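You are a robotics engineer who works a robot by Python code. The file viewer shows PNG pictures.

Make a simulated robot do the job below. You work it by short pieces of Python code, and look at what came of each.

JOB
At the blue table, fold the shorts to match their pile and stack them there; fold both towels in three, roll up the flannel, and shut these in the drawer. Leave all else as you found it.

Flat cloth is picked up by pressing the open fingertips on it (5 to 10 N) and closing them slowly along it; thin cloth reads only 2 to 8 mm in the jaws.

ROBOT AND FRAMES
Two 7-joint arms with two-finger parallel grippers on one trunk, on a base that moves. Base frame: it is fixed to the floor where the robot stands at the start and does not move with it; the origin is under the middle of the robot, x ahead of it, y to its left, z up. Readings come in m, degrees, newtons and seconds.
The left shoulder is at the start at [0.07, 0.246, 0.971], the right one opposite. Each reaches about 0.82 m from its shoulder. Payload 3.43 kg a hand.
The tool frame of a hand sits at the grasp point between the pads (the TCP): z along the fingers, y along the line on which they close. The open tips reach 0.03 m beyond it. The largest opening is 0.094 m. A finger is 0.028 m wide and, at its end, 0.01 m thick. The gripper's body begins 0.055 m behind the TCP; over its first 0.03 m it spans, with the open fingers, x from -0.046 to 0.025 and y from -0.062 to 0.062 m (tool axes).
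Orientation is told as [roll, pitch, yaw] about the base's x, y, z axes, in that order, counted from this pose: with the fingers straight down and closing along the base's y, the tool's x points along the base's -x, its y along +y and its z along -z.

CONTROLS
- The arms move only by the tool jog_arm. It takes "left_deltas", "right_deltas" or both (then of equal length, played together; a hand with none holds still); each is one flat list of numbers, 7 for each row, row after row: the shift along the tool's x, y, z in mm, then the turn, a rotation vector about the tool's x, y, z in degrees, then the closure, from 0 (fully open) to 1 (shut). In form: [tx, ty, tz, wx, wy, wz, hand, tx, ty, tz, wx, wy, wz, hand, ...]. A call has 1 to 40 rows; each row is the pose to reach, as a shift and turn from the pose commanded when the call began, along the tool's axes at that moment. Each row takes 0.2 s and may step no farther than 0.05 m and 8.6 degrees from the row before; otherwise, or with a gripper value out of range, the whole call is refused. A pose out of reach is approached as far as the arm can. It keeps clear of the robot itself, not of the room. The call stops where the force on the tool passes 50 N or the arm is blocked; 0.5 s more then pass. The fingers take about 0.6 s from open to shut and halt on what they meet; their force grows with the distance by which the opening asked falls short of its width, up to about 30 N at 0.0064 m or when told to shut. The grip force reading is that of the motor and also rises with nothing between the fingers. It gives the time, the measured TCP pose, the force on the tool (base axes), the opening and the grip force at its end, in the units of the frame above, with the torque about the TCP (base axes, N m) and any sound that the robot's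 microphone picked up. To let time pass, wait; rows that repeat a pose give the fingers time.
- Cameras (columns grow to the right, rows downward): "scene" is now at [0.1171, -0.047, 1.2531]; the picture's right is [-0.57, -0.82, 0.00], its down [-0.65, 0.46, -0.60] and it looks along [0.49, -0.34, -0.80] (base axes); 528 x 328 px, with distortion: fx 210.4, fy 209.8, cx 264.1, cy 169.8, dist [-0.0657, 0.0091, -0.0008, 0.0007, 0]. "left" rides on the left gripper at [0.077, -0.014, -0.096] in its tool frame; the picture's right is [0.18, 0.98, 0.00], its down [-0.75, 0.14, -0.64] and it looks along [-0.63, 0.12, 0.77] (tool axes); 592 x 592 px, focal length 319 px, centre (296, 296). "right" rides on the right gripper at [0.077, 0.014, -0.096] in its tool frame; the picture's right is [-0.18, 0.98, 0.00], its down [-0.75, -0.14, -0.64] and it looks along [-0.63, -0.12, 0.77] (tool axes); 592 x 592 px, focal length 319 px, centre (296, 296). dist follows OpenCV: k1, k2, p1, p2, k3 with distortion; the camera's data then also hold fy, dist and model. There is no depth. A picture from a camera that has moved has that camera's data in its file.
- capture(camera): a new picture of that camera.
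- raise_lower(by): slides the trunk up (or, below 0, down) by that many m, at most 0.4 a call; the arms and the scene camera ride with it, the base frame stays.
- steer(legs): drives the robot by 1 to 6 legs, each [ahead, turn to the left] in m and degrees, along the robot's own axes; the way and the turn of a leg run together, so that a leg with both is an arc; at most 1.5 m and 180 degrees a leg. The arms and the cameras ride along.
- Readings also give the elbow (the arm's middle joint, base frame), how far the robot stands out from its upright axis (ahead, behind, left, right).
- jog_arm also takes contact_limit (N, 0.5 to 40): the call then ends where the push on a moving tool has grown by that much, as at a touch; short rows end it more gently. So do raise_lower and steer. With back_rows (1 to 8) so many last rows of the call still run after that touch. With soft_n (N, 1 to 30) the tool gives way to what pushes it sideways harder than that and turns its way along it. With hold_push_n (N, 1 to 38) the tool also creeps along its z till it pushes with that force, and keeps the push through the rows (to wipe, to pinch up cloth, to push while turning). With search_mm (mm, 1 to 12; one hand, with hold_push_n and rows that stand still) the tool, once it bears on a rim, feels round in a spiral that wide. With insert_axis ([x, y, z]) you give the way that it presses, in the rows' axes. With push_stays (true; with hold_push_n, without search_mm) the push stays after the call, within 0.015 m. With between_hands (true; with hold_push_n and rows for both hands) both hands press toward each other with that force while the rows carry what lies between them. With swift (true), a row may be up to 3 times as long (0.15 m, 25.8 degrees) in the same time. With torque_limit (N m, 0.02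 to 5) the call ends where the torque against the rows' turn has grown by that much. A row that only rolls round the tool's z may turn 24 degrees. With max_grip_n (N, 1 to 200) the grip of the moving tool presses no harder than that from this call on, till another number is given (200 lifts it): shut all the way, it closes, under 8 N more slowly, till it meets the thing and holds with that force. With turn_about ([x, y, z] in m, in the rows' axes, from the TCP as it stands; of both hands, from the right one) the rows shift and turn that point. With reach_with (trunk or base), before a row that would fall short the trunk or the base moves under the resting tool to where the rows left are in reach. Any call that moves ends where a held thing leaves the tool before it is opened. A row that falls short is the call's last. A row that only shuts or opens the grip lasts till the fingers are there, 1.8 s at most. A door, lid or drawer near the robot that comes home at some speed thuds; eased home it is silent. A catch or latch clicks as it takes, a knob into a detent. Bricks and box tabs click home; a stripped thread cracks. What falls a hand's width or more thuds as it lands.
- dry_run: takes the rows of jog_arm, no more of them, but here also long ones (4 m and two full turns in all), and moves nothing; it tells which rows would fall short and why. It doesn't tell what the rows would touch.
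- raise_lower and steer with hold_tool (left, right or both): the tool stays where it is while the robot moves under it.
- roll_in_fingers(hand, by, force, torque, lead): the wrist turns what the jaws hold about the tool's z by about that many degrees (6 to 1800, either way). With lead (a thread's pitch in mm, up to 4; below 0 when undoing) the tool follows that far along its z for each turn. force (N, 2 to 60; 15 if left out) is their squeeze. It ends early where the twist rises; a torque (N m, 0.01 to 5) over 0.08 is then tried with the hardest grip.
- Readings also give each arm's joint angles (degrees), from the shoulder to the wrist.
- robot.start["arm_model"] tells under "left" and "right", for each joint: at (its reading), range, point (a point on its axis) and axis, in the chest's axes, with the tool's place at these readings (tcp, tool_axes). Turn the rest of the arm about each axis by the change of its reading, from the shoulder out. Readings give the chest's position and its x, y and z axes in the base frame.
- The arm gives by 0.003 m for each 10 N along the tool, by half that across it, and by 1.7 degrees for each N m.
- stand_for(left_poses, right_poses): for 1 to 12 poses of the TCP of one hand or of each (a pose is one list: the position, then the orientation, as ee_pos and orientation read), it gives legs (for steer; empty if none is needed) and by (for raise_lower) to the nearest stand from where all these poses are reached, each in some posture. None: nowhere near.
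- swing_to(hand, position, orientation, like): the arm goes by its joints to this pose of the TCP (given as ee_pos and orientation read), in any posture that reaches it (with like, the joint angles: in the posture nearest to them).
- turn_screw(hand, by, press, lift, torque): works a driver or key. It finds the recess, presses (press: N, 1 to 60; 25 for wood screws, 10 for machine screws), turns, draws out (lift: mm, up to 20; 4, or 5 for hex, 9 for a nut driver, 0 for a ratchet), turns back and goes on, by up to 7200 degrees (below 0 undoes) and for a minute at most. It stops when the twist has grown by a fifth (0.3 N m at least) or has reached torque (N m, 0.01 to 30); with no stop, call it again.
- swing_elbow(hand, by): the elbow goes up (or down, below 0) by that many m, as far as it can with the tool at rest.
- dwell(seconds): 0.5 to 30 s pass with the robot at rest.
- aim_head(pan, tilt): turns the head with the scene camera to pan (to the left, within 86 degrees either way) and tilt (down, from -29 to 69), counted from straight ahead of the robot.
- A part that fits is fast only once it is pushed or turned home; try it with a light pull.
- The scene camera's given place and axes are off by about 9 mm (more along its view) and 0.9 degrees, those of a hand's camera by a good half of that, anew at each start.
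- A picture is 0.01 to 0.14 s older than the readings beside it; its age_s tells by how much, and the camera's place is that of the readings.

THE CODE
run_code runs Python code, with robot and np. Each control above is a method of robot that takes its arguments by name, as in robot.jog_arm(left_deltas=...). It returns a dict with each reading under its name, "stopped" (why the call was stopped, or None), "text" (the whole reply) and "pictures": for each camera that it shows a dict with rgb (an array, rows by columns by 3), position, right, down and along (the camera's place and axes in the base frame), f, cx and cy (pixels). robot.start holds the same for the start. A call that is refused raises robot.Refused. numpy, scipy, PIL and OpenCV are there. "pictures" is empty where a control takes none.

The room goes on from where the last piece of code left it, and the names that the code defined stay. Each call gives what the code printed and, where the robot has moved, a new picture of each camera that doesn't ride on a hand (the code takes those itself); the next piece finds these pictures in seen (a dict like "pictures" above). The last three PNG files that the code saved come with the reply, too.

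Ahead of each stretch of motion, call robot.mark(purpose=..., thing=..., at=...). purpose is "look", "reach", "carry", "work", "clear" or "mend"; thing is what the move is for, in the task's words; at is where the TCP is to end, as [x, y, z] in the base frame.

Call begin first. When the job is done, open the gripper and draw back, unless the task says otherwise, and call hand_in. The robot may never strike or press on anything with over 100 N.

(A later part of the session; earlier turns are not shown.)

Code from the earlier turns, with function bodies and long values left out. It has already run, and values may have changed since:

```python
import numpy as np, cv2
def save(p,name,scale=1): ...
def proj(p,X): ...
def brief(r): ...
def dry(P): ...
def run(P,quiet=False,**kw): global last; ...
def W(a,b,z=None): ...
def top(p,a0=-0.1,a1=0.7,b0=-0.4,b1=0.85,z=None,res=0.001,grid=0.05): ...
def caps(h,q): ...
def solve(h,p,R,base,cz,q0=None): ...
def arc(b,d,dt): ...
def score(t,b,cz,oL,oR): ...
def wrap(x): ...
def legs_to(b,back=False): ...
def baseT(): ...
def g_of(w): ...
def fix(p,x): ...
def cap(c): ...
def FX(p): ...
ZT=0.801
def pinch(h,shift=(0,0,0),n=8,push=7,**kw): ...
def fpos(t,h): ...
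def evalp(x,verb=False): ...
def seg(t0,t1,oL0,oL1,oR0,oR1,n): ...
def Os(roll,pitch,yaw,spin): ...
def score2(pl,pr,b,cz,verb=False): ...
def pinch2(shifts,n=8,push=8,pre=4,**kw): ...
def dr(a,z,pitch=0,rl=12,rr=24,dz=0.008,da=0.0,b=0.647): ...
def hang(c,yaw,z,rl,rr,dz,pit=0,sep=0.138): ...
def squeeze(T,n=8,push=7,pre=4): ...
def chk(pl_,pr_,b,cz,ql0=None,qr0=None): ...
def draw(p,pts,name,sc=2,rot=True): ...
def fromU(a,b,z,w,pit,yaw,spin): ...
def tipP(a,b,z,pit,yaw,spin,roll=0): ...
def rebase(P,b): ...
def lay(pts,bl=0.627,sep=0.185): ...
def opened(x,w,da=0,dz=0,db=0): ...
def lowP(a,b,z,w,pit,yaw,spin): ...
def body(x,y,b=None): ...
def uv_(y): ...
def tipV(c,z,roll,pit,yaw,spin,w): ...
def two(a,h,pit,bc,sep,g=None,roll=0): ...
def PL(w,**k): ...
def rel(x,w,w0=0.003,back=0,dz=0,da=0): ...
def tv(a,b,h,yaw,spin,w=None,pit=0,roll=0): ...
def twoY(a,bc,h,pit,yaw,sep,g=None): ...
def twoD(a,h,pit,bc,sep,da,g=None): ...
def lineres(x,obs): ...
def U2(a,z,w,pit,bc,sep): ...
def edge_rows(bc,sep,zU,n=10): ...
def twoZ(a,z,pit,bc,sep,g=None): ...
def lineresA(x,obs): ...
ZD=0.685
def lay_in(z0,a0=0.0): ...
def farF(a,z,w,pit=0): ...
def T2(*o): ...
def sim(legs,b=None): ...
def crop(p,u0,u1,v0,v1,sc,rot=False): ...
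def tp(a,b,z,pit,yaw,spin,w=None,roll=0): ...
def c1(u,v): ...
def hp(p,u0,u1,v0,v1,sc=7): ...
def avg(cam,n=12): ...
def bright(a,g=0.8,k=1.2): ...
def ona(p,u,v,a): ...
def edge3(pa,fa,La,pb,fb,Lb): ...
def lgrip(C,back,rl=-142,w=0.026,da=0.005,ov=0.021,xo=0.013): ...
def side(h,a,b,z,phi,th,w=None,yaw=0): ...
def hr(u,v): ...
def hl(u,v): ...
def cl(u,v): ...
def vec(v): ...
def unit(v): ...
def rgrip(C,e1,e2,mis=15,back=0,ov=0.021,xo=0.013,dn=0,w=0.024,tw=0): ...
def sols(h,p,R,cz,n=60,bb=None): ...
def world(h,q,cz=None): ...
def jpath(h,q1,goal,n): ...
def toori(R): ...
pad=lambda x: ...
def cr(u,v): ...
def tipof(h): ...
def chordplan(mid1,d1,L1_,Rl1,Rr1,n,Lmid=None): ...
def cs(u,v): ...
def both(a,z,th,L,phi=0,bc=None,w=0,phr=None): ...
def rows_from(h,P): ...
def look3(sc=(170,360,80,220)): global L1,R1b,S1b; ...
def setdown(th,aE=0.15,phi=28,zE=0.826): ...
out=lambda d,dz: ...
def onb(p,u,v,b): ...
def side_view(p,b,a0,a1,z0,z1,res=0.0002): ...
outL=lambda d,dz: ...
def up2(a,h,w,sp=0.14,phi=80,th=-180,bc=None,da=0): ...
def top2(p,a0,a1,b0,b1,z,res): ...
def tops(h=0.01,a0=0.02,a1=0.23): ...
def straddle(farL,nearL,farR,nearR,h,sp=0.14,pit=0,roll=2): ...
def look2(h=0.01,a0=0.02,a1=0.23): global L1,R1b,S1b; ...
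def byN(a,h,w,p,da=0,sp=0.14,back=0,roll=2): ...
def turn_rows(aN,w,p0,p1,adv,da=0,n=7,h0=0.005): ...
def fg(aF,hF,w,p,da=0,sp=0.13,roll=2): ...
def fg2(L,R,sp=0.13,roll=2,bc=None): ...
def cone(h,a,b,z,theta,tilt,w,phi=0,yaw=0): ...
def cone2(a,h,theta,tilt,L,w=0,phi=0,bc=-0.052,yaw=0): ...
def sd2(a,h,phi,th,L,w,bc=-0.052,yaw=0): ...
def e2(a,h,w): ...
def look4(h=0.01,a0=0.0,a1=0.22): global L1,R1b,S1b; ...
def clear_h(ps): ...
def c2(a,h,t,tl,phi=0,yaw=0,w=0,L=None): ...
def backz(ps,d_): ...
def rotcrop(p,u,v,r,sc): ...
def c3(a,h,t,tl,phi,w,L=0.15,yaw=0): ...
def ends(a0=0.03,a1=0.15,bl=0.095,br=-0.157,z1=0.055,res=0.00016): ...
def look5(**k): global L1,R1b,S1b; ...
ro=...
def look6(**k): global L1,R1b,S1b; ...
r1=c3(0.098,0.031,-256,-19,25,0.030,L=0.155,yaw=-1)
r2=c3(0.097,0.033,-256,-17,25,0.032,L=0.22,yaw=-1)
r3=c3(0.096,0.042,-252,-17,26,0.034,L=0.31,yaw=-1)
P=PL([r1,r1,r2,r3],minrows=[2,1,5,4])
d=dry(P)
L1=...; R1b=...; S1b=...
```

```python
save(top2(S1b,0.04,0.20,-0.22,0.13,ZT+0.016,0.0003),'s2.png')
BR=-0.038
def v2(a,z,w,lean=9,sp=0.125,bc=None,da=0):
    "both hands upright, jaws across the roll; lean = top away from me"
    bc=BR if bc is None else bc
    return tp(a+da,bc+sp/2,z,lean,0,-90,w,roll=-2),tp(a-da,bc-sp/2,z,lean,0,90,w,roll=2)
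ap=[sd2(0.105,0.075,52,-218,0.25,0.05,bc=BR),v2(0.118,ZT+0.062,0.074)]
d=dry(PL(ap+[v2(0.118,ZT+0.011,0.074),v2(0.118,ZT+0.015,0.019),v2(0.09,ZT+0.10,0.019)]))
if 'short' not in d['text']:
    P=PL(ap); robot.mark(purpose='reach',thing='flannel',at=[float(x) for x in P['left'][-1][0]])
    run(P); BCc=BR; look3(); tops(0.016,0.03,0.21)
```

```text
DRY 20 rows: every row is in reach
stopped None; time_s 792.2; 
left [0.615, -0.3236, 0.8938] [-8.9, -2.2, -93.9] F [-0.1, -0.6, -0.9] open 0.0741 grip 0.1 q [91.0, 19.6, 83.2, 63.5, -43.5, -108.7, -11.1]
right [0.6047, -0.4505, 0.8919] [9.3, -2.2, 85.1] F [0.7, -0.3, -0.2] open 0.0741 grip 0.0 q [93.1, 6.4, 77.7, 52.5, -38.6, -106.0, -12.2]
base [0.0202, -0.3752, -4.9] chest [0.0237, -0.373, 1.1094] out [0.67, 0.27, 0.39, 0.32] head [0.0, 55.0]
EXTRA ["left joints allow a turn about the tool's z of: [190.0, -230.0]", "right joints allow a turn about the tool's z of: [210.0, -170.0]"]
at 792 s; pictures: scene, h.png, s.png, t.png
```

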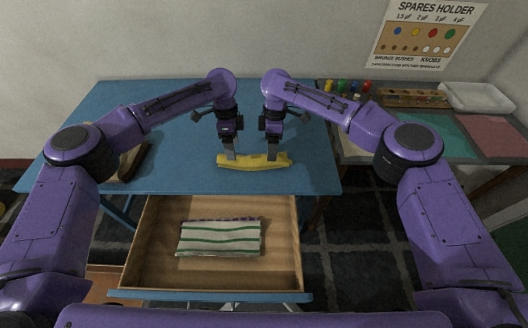

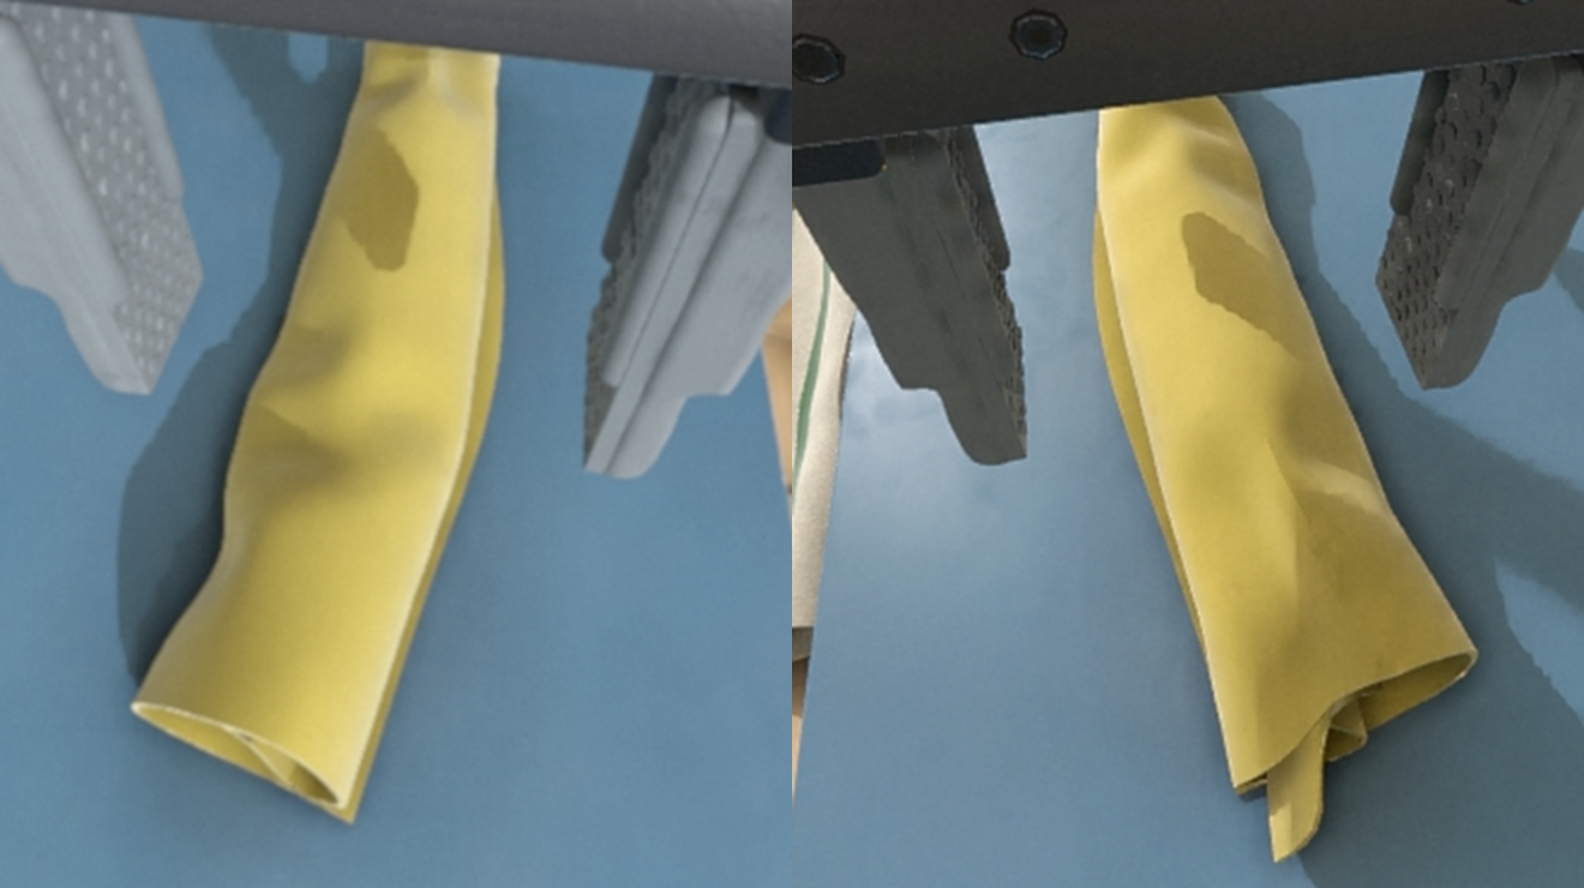

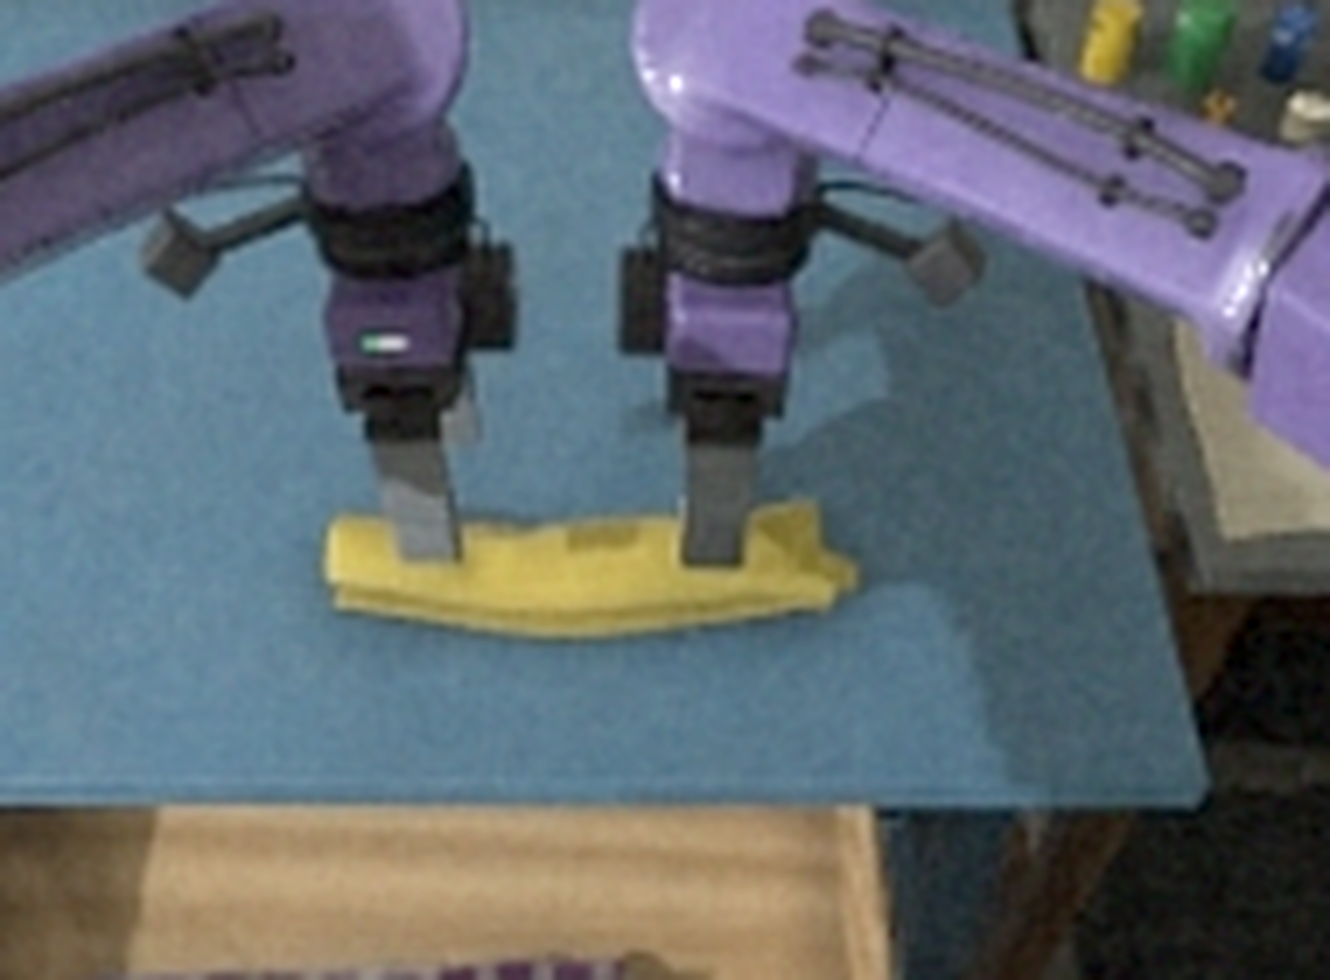

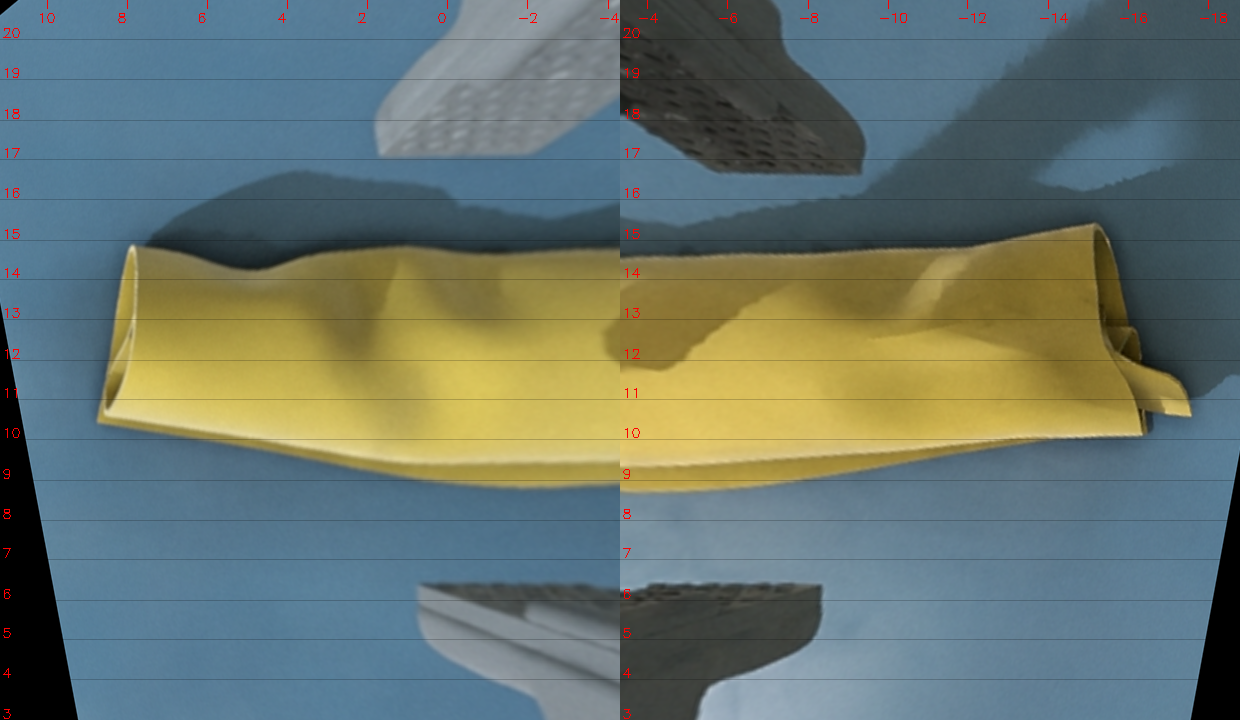

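```python
P=PL([v2(0.121,ZT+0.011,0.072),v2(0.121,ZT+0.009,0.052),v2(0.121,ZT+0.010,0.034),v2(0.121,ZT+0.014,0.019),v2(0.121,ZT+0.014,0.019)],minrows=[3,2,3,3,2]); d=dry(P)
if 'short' not in d['text']:
    r=run(P)
    if not r['stopped']:
        P=PL([v2(0.118,ZT+0.048,0.019)],minrows=4); robot.mark(purpose='carry',thing='flannel',at=[float(x) for x in v2(-0.225,ZD+0.02,0.019,bc=0.06)[0][0]])
        run(P)
    look3()
```

```text
DRY 13 rows: every row is in reach
stopped None; time_s 804.9; 
left [0.6171, -0.3243, 0.8436] [-9.1, -1.8, -94.4] F [-0.4, -1.0, -1.2] open 0.0173 grip 0.2 q [85.8, 17.6, 82.8, 59.9, -49.1, -104.2, -15.4]
right [0.6073, -0.4512, 0.845] [8.8, -1.6, 85.1] F [1.2, -0.6, -0.4] open 0.0173 grip 0.5 q [89.0, 4.5, 75.2, 49.2, -42.7, -100.4, -16.4]
base [0.0202, -0.3752, -4.9] chest [0.0233, -0.373, 1.1097] out [0.68, 0.27, 0.38, 0.32] head [0.0, 55.0]
EXTRA ['left_mean force: [-0.47, -0.92, -0.75]', 'right_mean force: [1.14, -0.14, -0.2]', "left joints allow a turn about the tool's z of: [170.0, -230.0]", "right joints allow a turn about the tool's z of: [210.0, -160.0]"]
stopped None; time_s 806.4; 
left [0.6143, -0.3242, 0.8795] [-9.0, -2.2, -94.0] F [-0.2, -0.4, -1.1] open 0.0173 grip 0.1 q [90.0, 19.3, 82.4, 63.1, -44.8, -106.9, -12.3]
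right [0.6054, -0.4507, 0.8784] [9.2, -2.0, 85.6] F [0.2, 0.4, -1.2] open 0.0173 grip 0.1 q [91.6, 5.8, 77.5, 51.4, -40.0, -105.0, -13.6]
base [0.0202, -0.3752, -4.9] chest [0.0234, -0.3731, 1.1091] out [0.67, 0.27, 0.39, 0.32] head [0.0, 55.0]
EXTRA ["left joints allow a turn about the tool's z of: [180.0, -230.0]", "right joints allow a turn about the tool's z of: [220.0, -170.0]"]
at 806 s; pictures: scene, h.png, s.png
```

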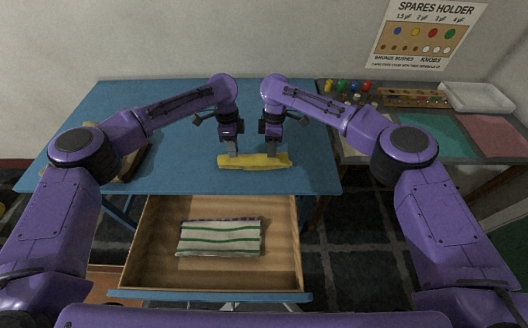

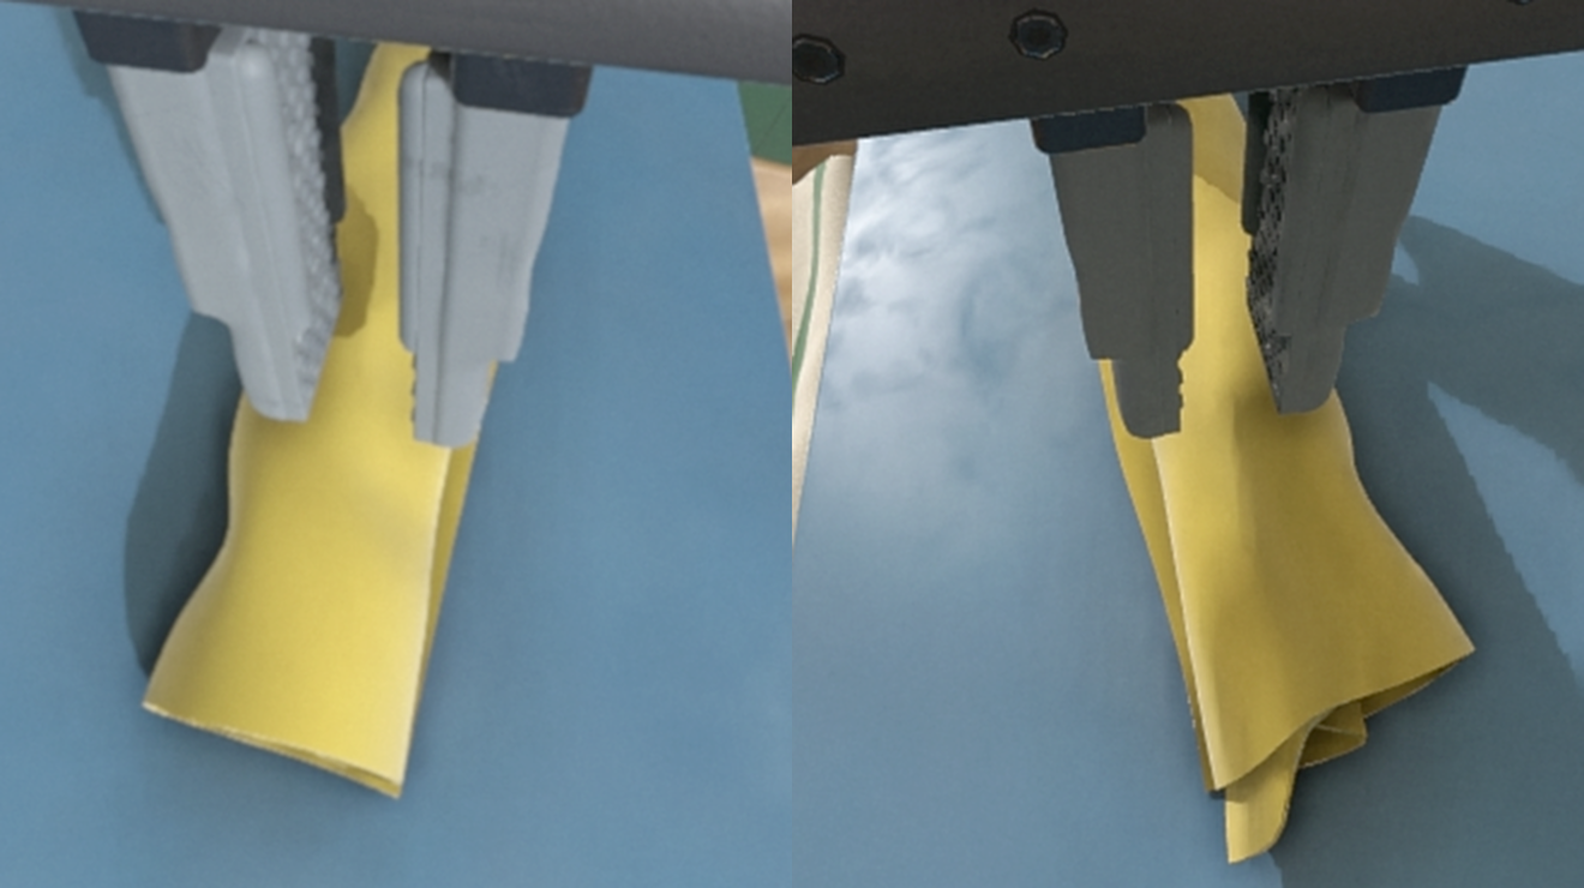

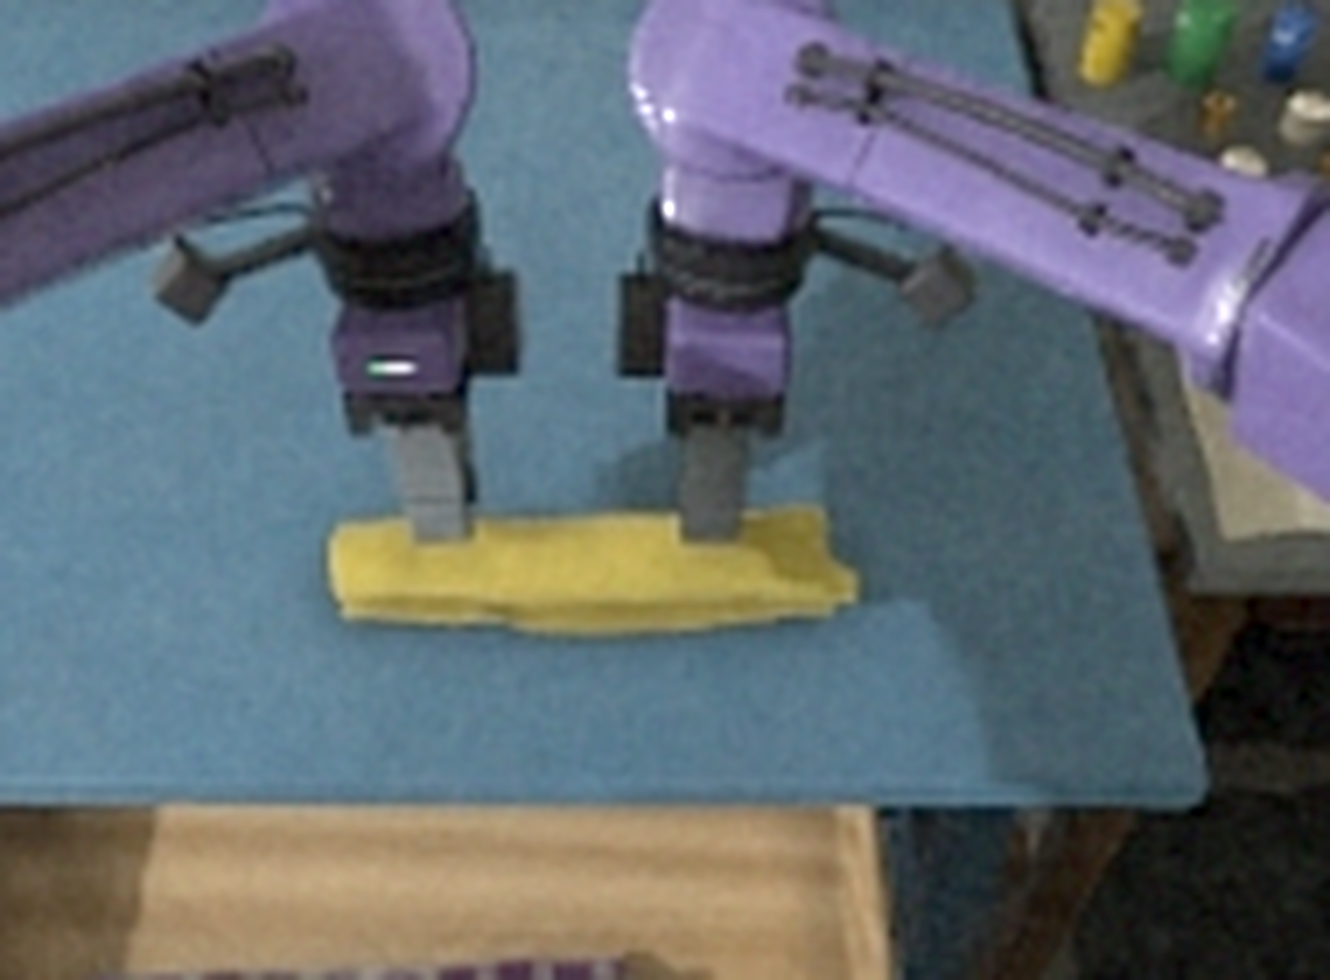

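```python
tops(0.016,0.06,0.19)
save(bright(np.hstack([crop(L1,150,400,330,592,3,True),crop(R1b,190,440,330,592,3,True)]),0.8,1.0),'h.png')
```

```text
at 806 s; pictures: t.png, h.png
```

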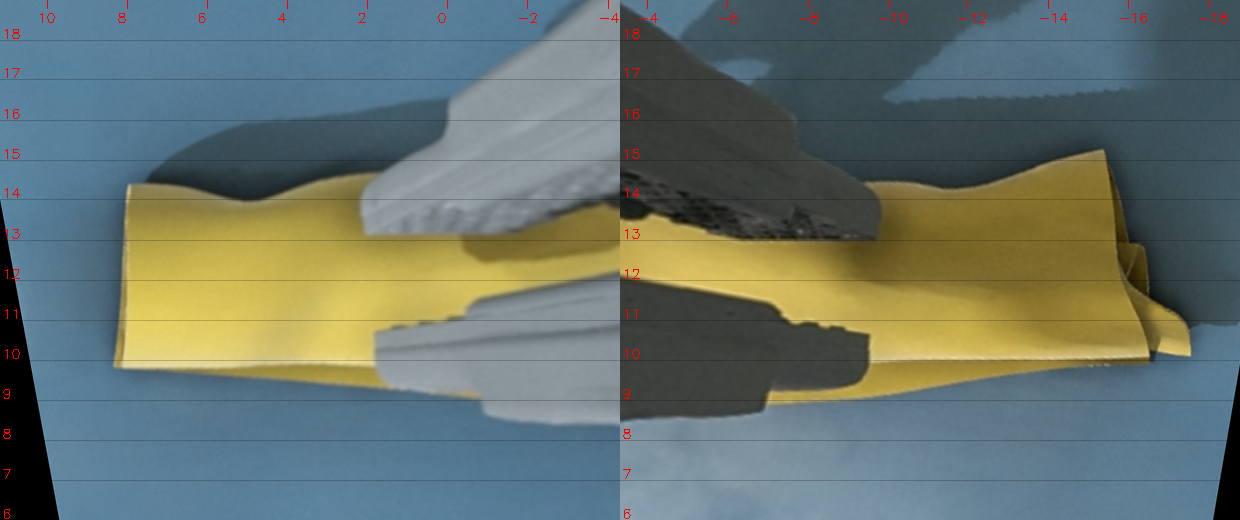

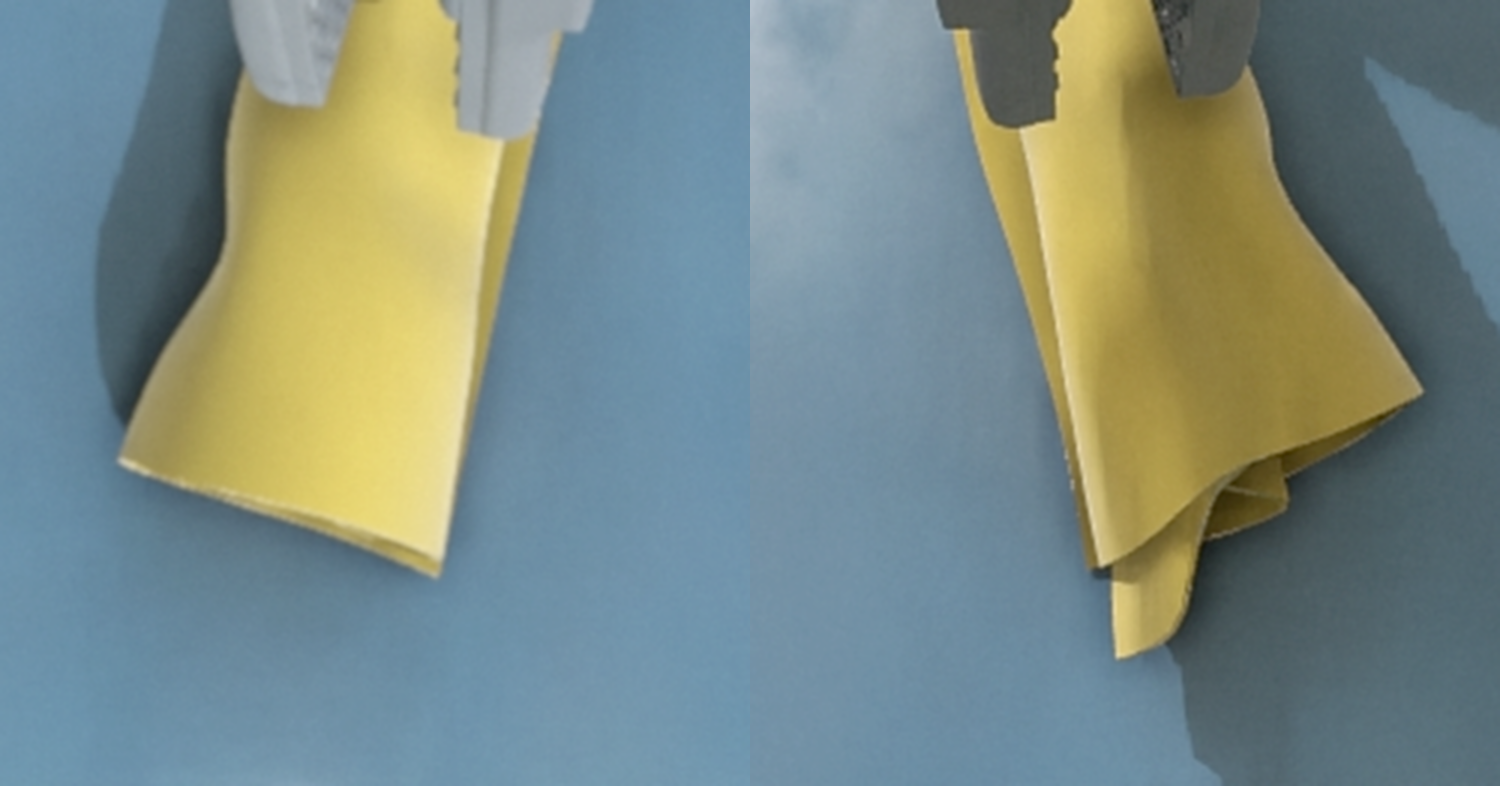

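```python
def v2s(a,z,lean=9,**k): return tuple((p,R,1.0) for p,R,g in v2(a,z,0.01,lean,**k))
P=PL([v2(0.122,ZT+0.046,0.066,5),v2(0.122,ZT+0.0055,0.066,3),v2(0.122,ZT+0.005,0.044,4),v2(0.122,ZT+0.005,0.022,7)],minrows=[3,3,3,4]); d=dry(P)
if 'short' not in d['text']:
    robot.mark(purpose='mend',thing='flannel',at=[float(x) for x in P['left'][-1][0]])
    r=run(P,quiet=True); print(r['stopped'])
    if not r['stopped']:
        e=v2s(0.122,ZT+0.0055,8); P={'left':[e[0]]*3,'right':[e[1]]*3}
        r=run(P,max_grip_n=4)
    look3()
```

```text
DRY 13 rows: every row is in reach
None
stopped None; time_s 811.0; 
left [0.6174, -0.3244, 0.8364] [-8.3, -2.4, -94.1] F [0.4, -0.9, 1.1] open 0.0102 grip 5.5 q [85.7, 18.1, 81.9, 60.5, -50.0, -101.6, -16.3]
right [0.6078, -0.4507, 0.8371] [7.9, -1.9, 85.5] F [1.0, 1.1, -0.1] open 0.0119 grip 2.5 q [88.5, 4.7, 74.9, 49.8, -44.2, -98.5, -17.3]
base [0.0202, -0.3752, -4.9] chest [0.023, -0.373, 1.1087] out [0.67, 0.27, 0.38, 0.32] head [0.0, 55.0]
EXTRA ['left_mean force: [0.12, -0.84, 0.44]', 'right_mean force: [0.71, 0.79, -0.16]', "left joints allow a turn about the tool's z of: [160.0, -230.0]", "right joints allow a turn about the tool's z of: [210.0, -160.0]"]
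at 811 s; pictures: scene, h.png, s.png
```

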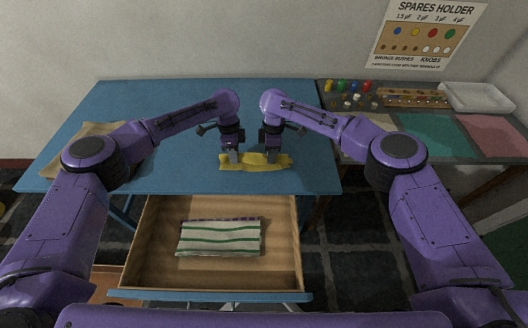

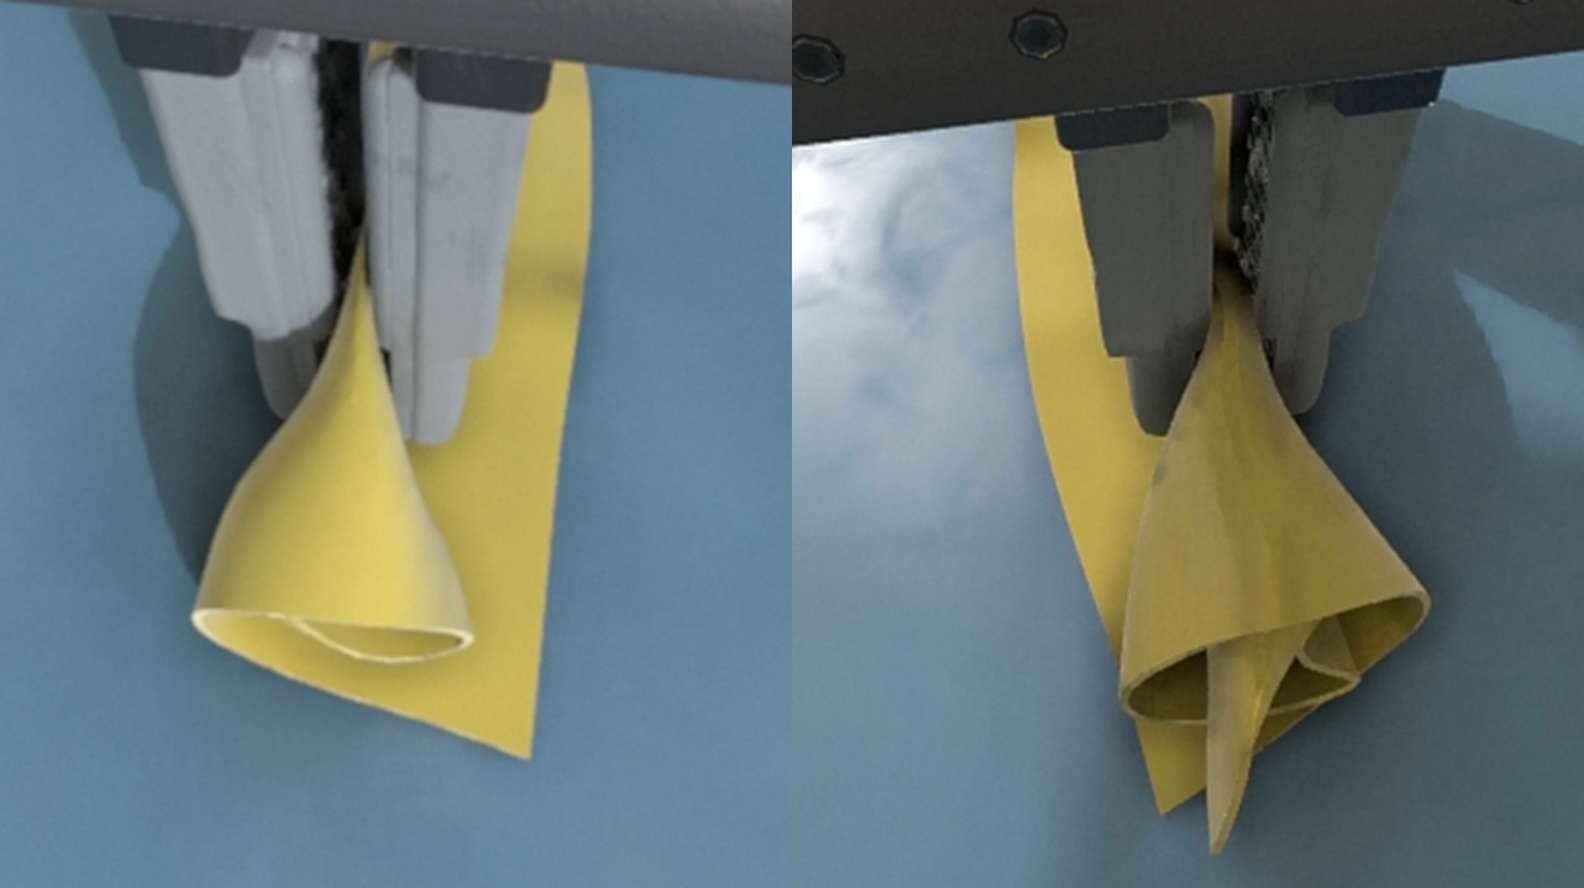

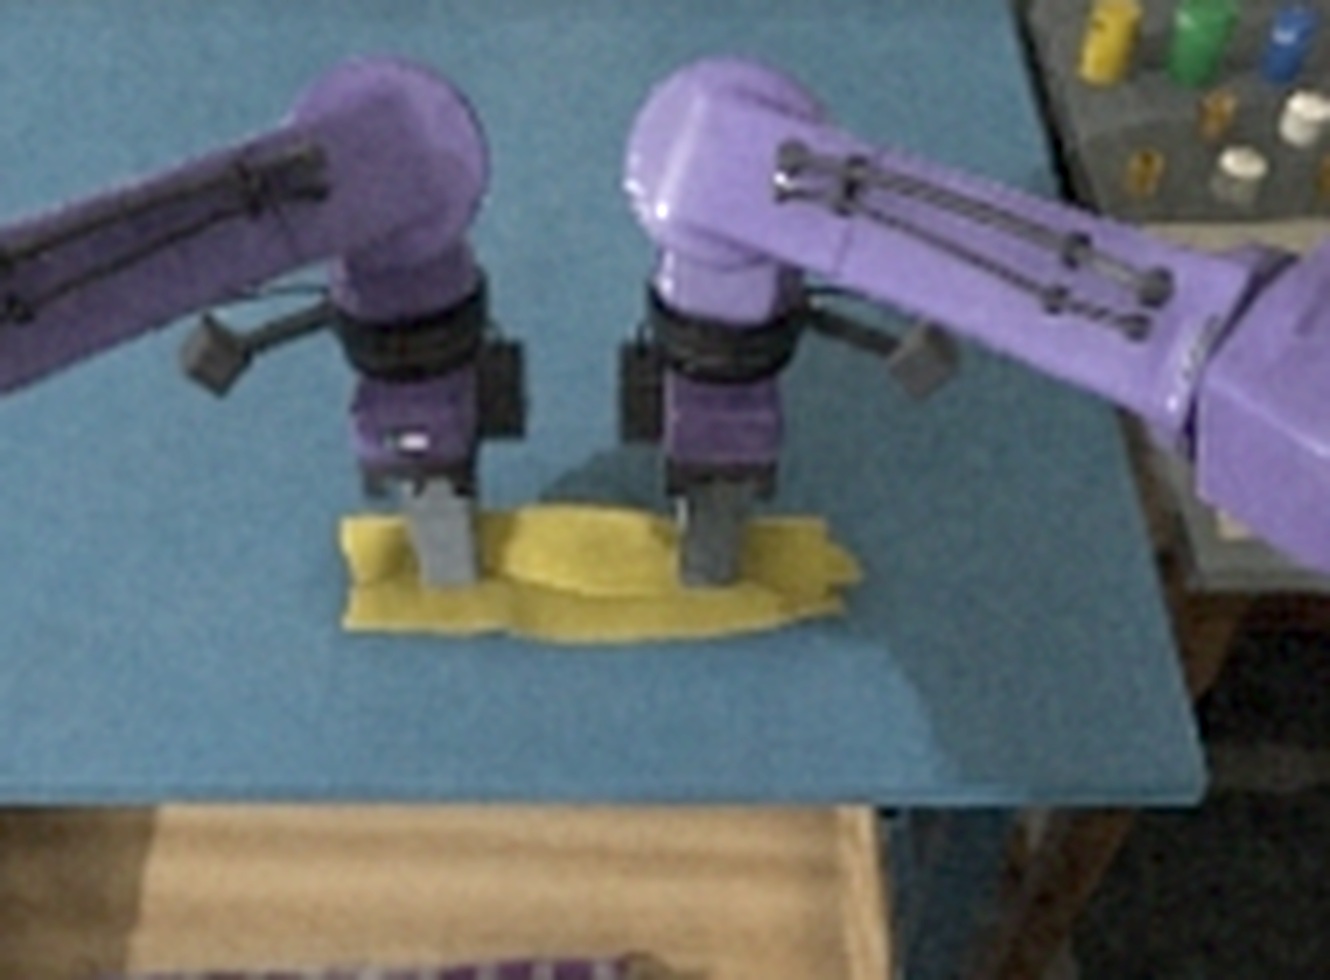

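```python
P=PL([v2s(0.124,ZT+0.04,8),v2s(0.11,ZT+0.085,8)],minrows=[4,3]); d=dry(P)
if 'short' not in d['text']:
    robot.mark(purpose='carry',thing='flannel',at=[float(x) for x in v2(-0.225,ZD+0.015,0.019,bc=0.06)[0][0]])
    run(P); look3()
for ba in (-0.60,-0.655):
    for bc in (0.02,0.06):
        l,r=v2(-0.225,ZD+0.015,0.02,8,bc=bc); print(ba,bc,chk(l[:2],r[:2],(ba,-0.071,-0.5),1.109))
```

```text
DRY 7 rows: every row is in reach
stopped None; time_s 813.5; 
left [0.6055, -0.3235, 0.9148] [-7.9, -1.8, -94.1] F [0.1, -0.9, -1.2] open 0.0075 grip 17.4 q [93.8, 21.6, 82.8, 68.3, -42.3, -109.6, -8.0]
right [0.5958, -0.4502, 0.9149] [8.0, -1.8, 85.5] F [0.0, -0.4, -0.8] open 0.0065 grip 18.9 q [96.2, 9.0, 77.6, 58.4, -37.9, -106.3, -9.2]
base [0.0202, -0.3752, -4.9] chest [0.0233, -0.373, 1.1092] out [0.66, 0.27, 0.4, 0.34] head [0.0, 55.0]
EXTRA ["left joints allow a turn about the tool's z of: [190.0, -230.0]", "right joints allow a turn about the tool's z of: [220.0, -190.0]"]
-0.6 0.02 (0.0, 0.0, np.float64(0.151), np.float64(0.157), np.float64(0.012), array([119.,  11.,  20., 113., -46., -29., -28.]), array([ 95.,   4.,  53.,  94., -60., -61.,   6.]))
-0.6 0.06 (0.0, 0.0, np.float64(0.163), np.float64(0.152), np.float64(0.012), array([119.,  18.,  17., 115., -50., -30., -30.]), array([ 89.,   0.,  59.,  87., -61., -68.,  10.]))
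-0.655 0.02 (0.0, 0.0, np.float64(0.169), np.float64(0.157), np.float64(0.012), array([113.,  16.,  26., 102., -43., -41., -30.]), array([ 91.,   4.,  56.,  82., -55., -67.,  -2.]))
-0.655 0.06 (0.0, 0.0, np.float64(0.182), np.float64(0.148), np.float64(0.012), array([113.,  23.,  24., 103., -47., -43., -33.]), array([ 85.,  -1.,  63.,  74., -57., -74.,   2.]))
at 814 s; pictures: scene, h.png, s.png
```

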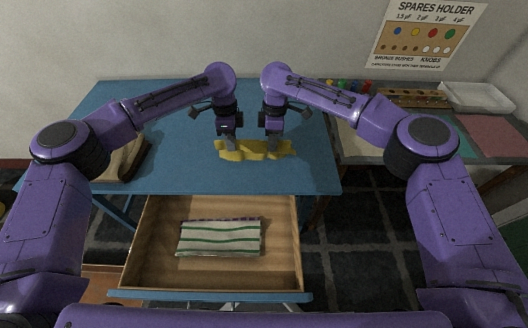

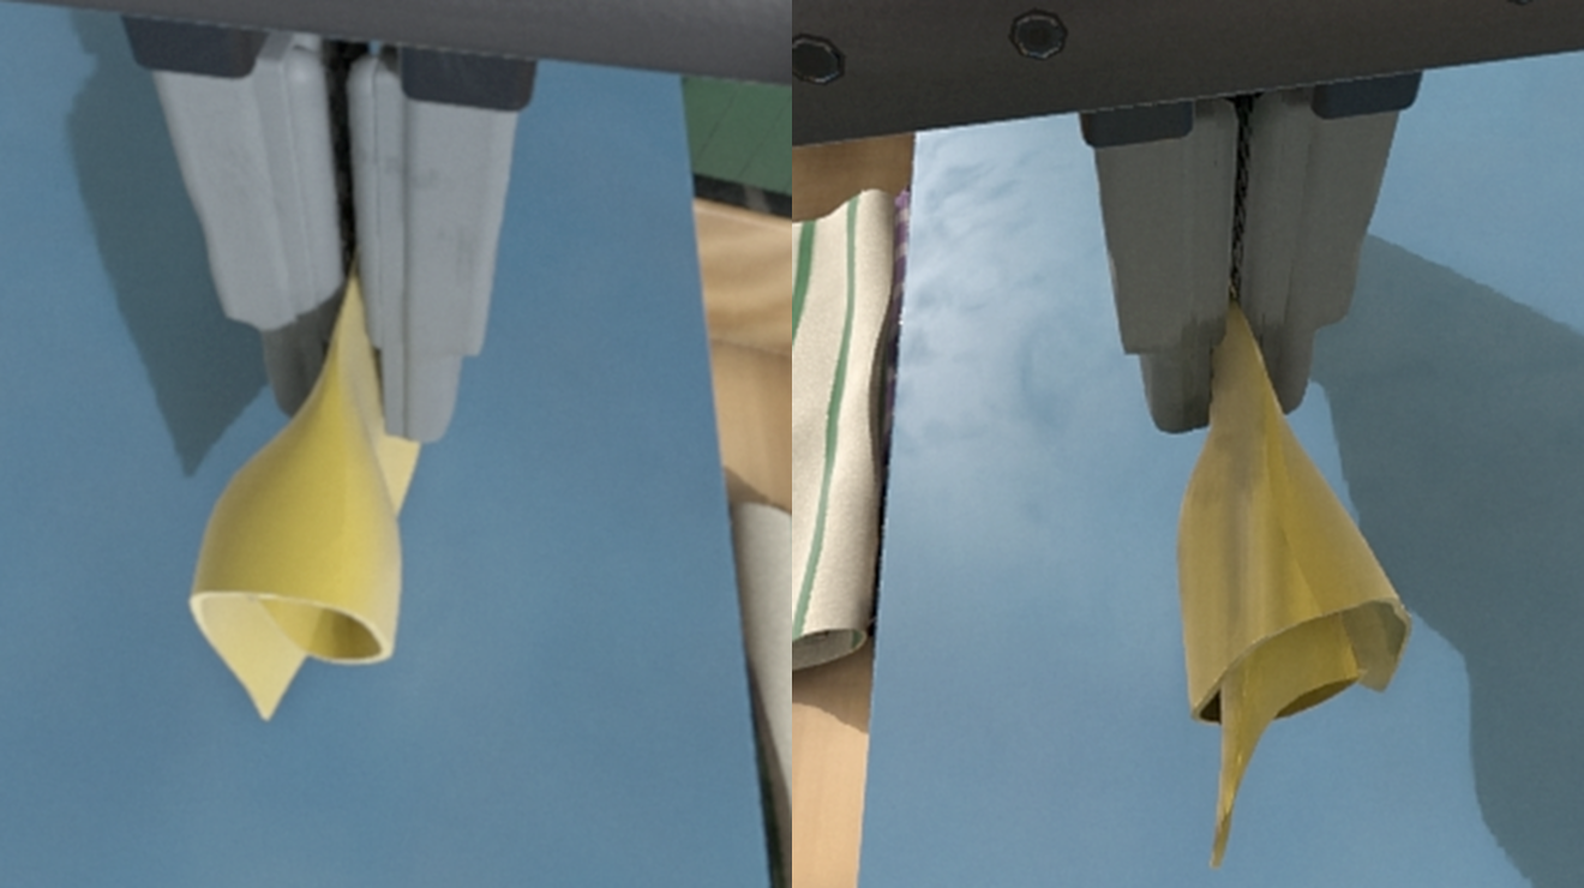

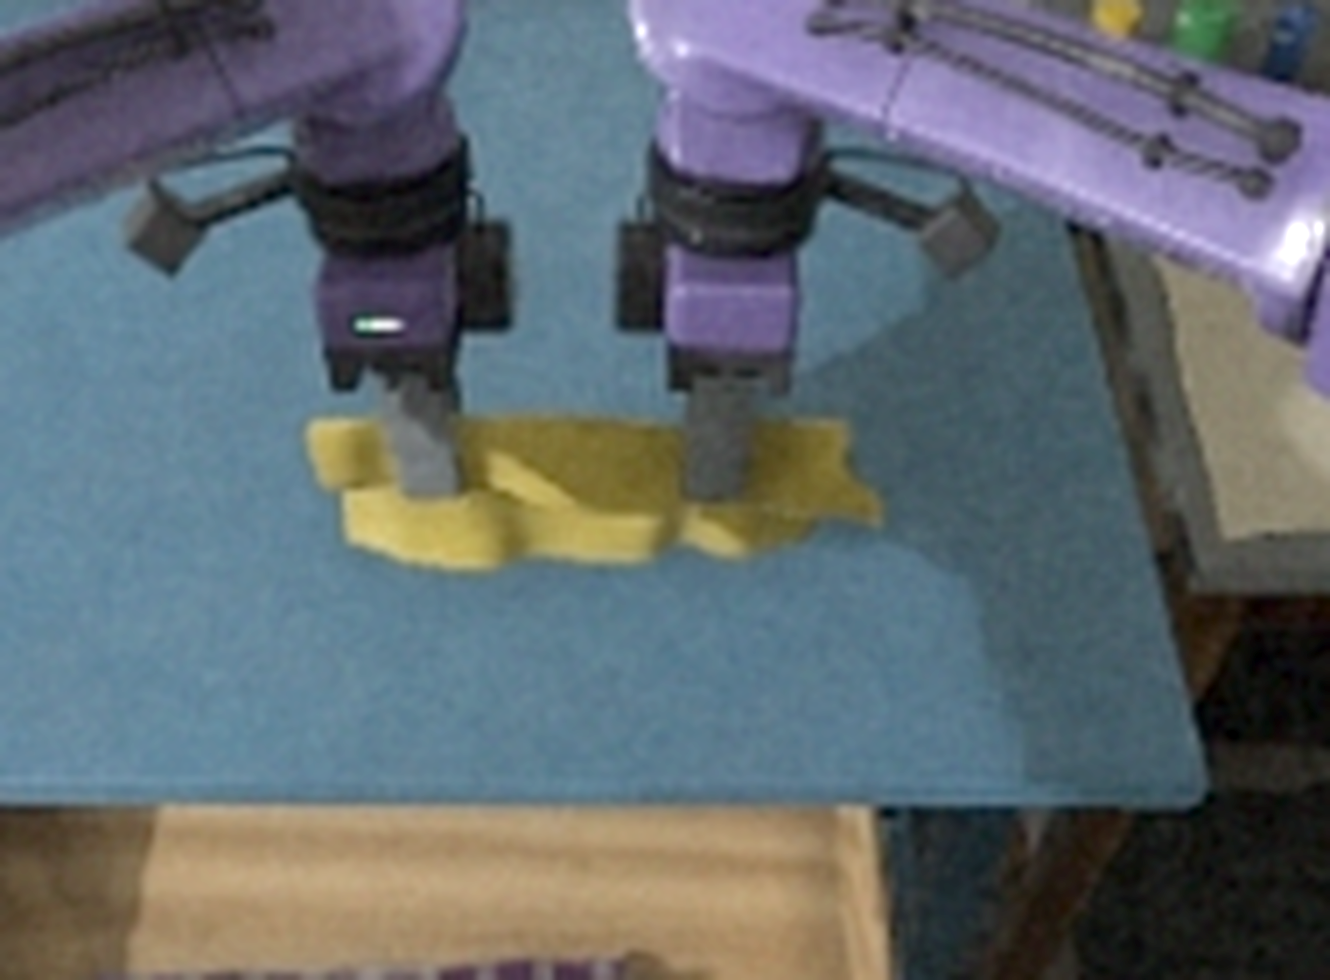

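```python
last=robot.steer(legs=[[-0.19,0]]); brief(last); print(baseT())
L1=cap('left'); S1b=cap('scene'); R1b=cap('right')
save(bright(np.hstack([np.rot90(L1['rgb'],2),np.rot90(R1b['rgb'],2)]).astype(np.uint8),0.85,1.0),'h.png',1.3); save(bright(crop(S1b,150,380,90,270,6)),'s.png')
save(top(S1b,-0.36,0.02,-0.25,0.40,z=ZD,res=0.0006,grid=0.05),'t.png')
```

```text
stopped None; time_s 815.7; 
left [0.4133, -0.3071, 0.9157] [-7.8, -1.8, -94.1] F [0.1, -0.6, -1.3] open 0.0075 grip 17.1 q [93.8, 21.6, 82.8, 68.3, -42.3, -109.6, -8.0]
right [0.4037, -0.4337, 0.9159] [7.9, -1.8, 85.5] F [0.6, -0.1, -0.4] open 0.0065 grip 19.1 q [96.2, 9.0, 77.7, 58.4, -37.9, -106.3, -9.2]
base [-0.1701, -0.359, -4.6] chest [-0.1691, -0.3568, 1.1092] out [0.66, 0.27, 0.4, 0.34] head [0.0, 55.0]
[-0.657 -0.07  -0.2  ]
at 816 s; pictures: scene, h.png, s.png, t.png
```

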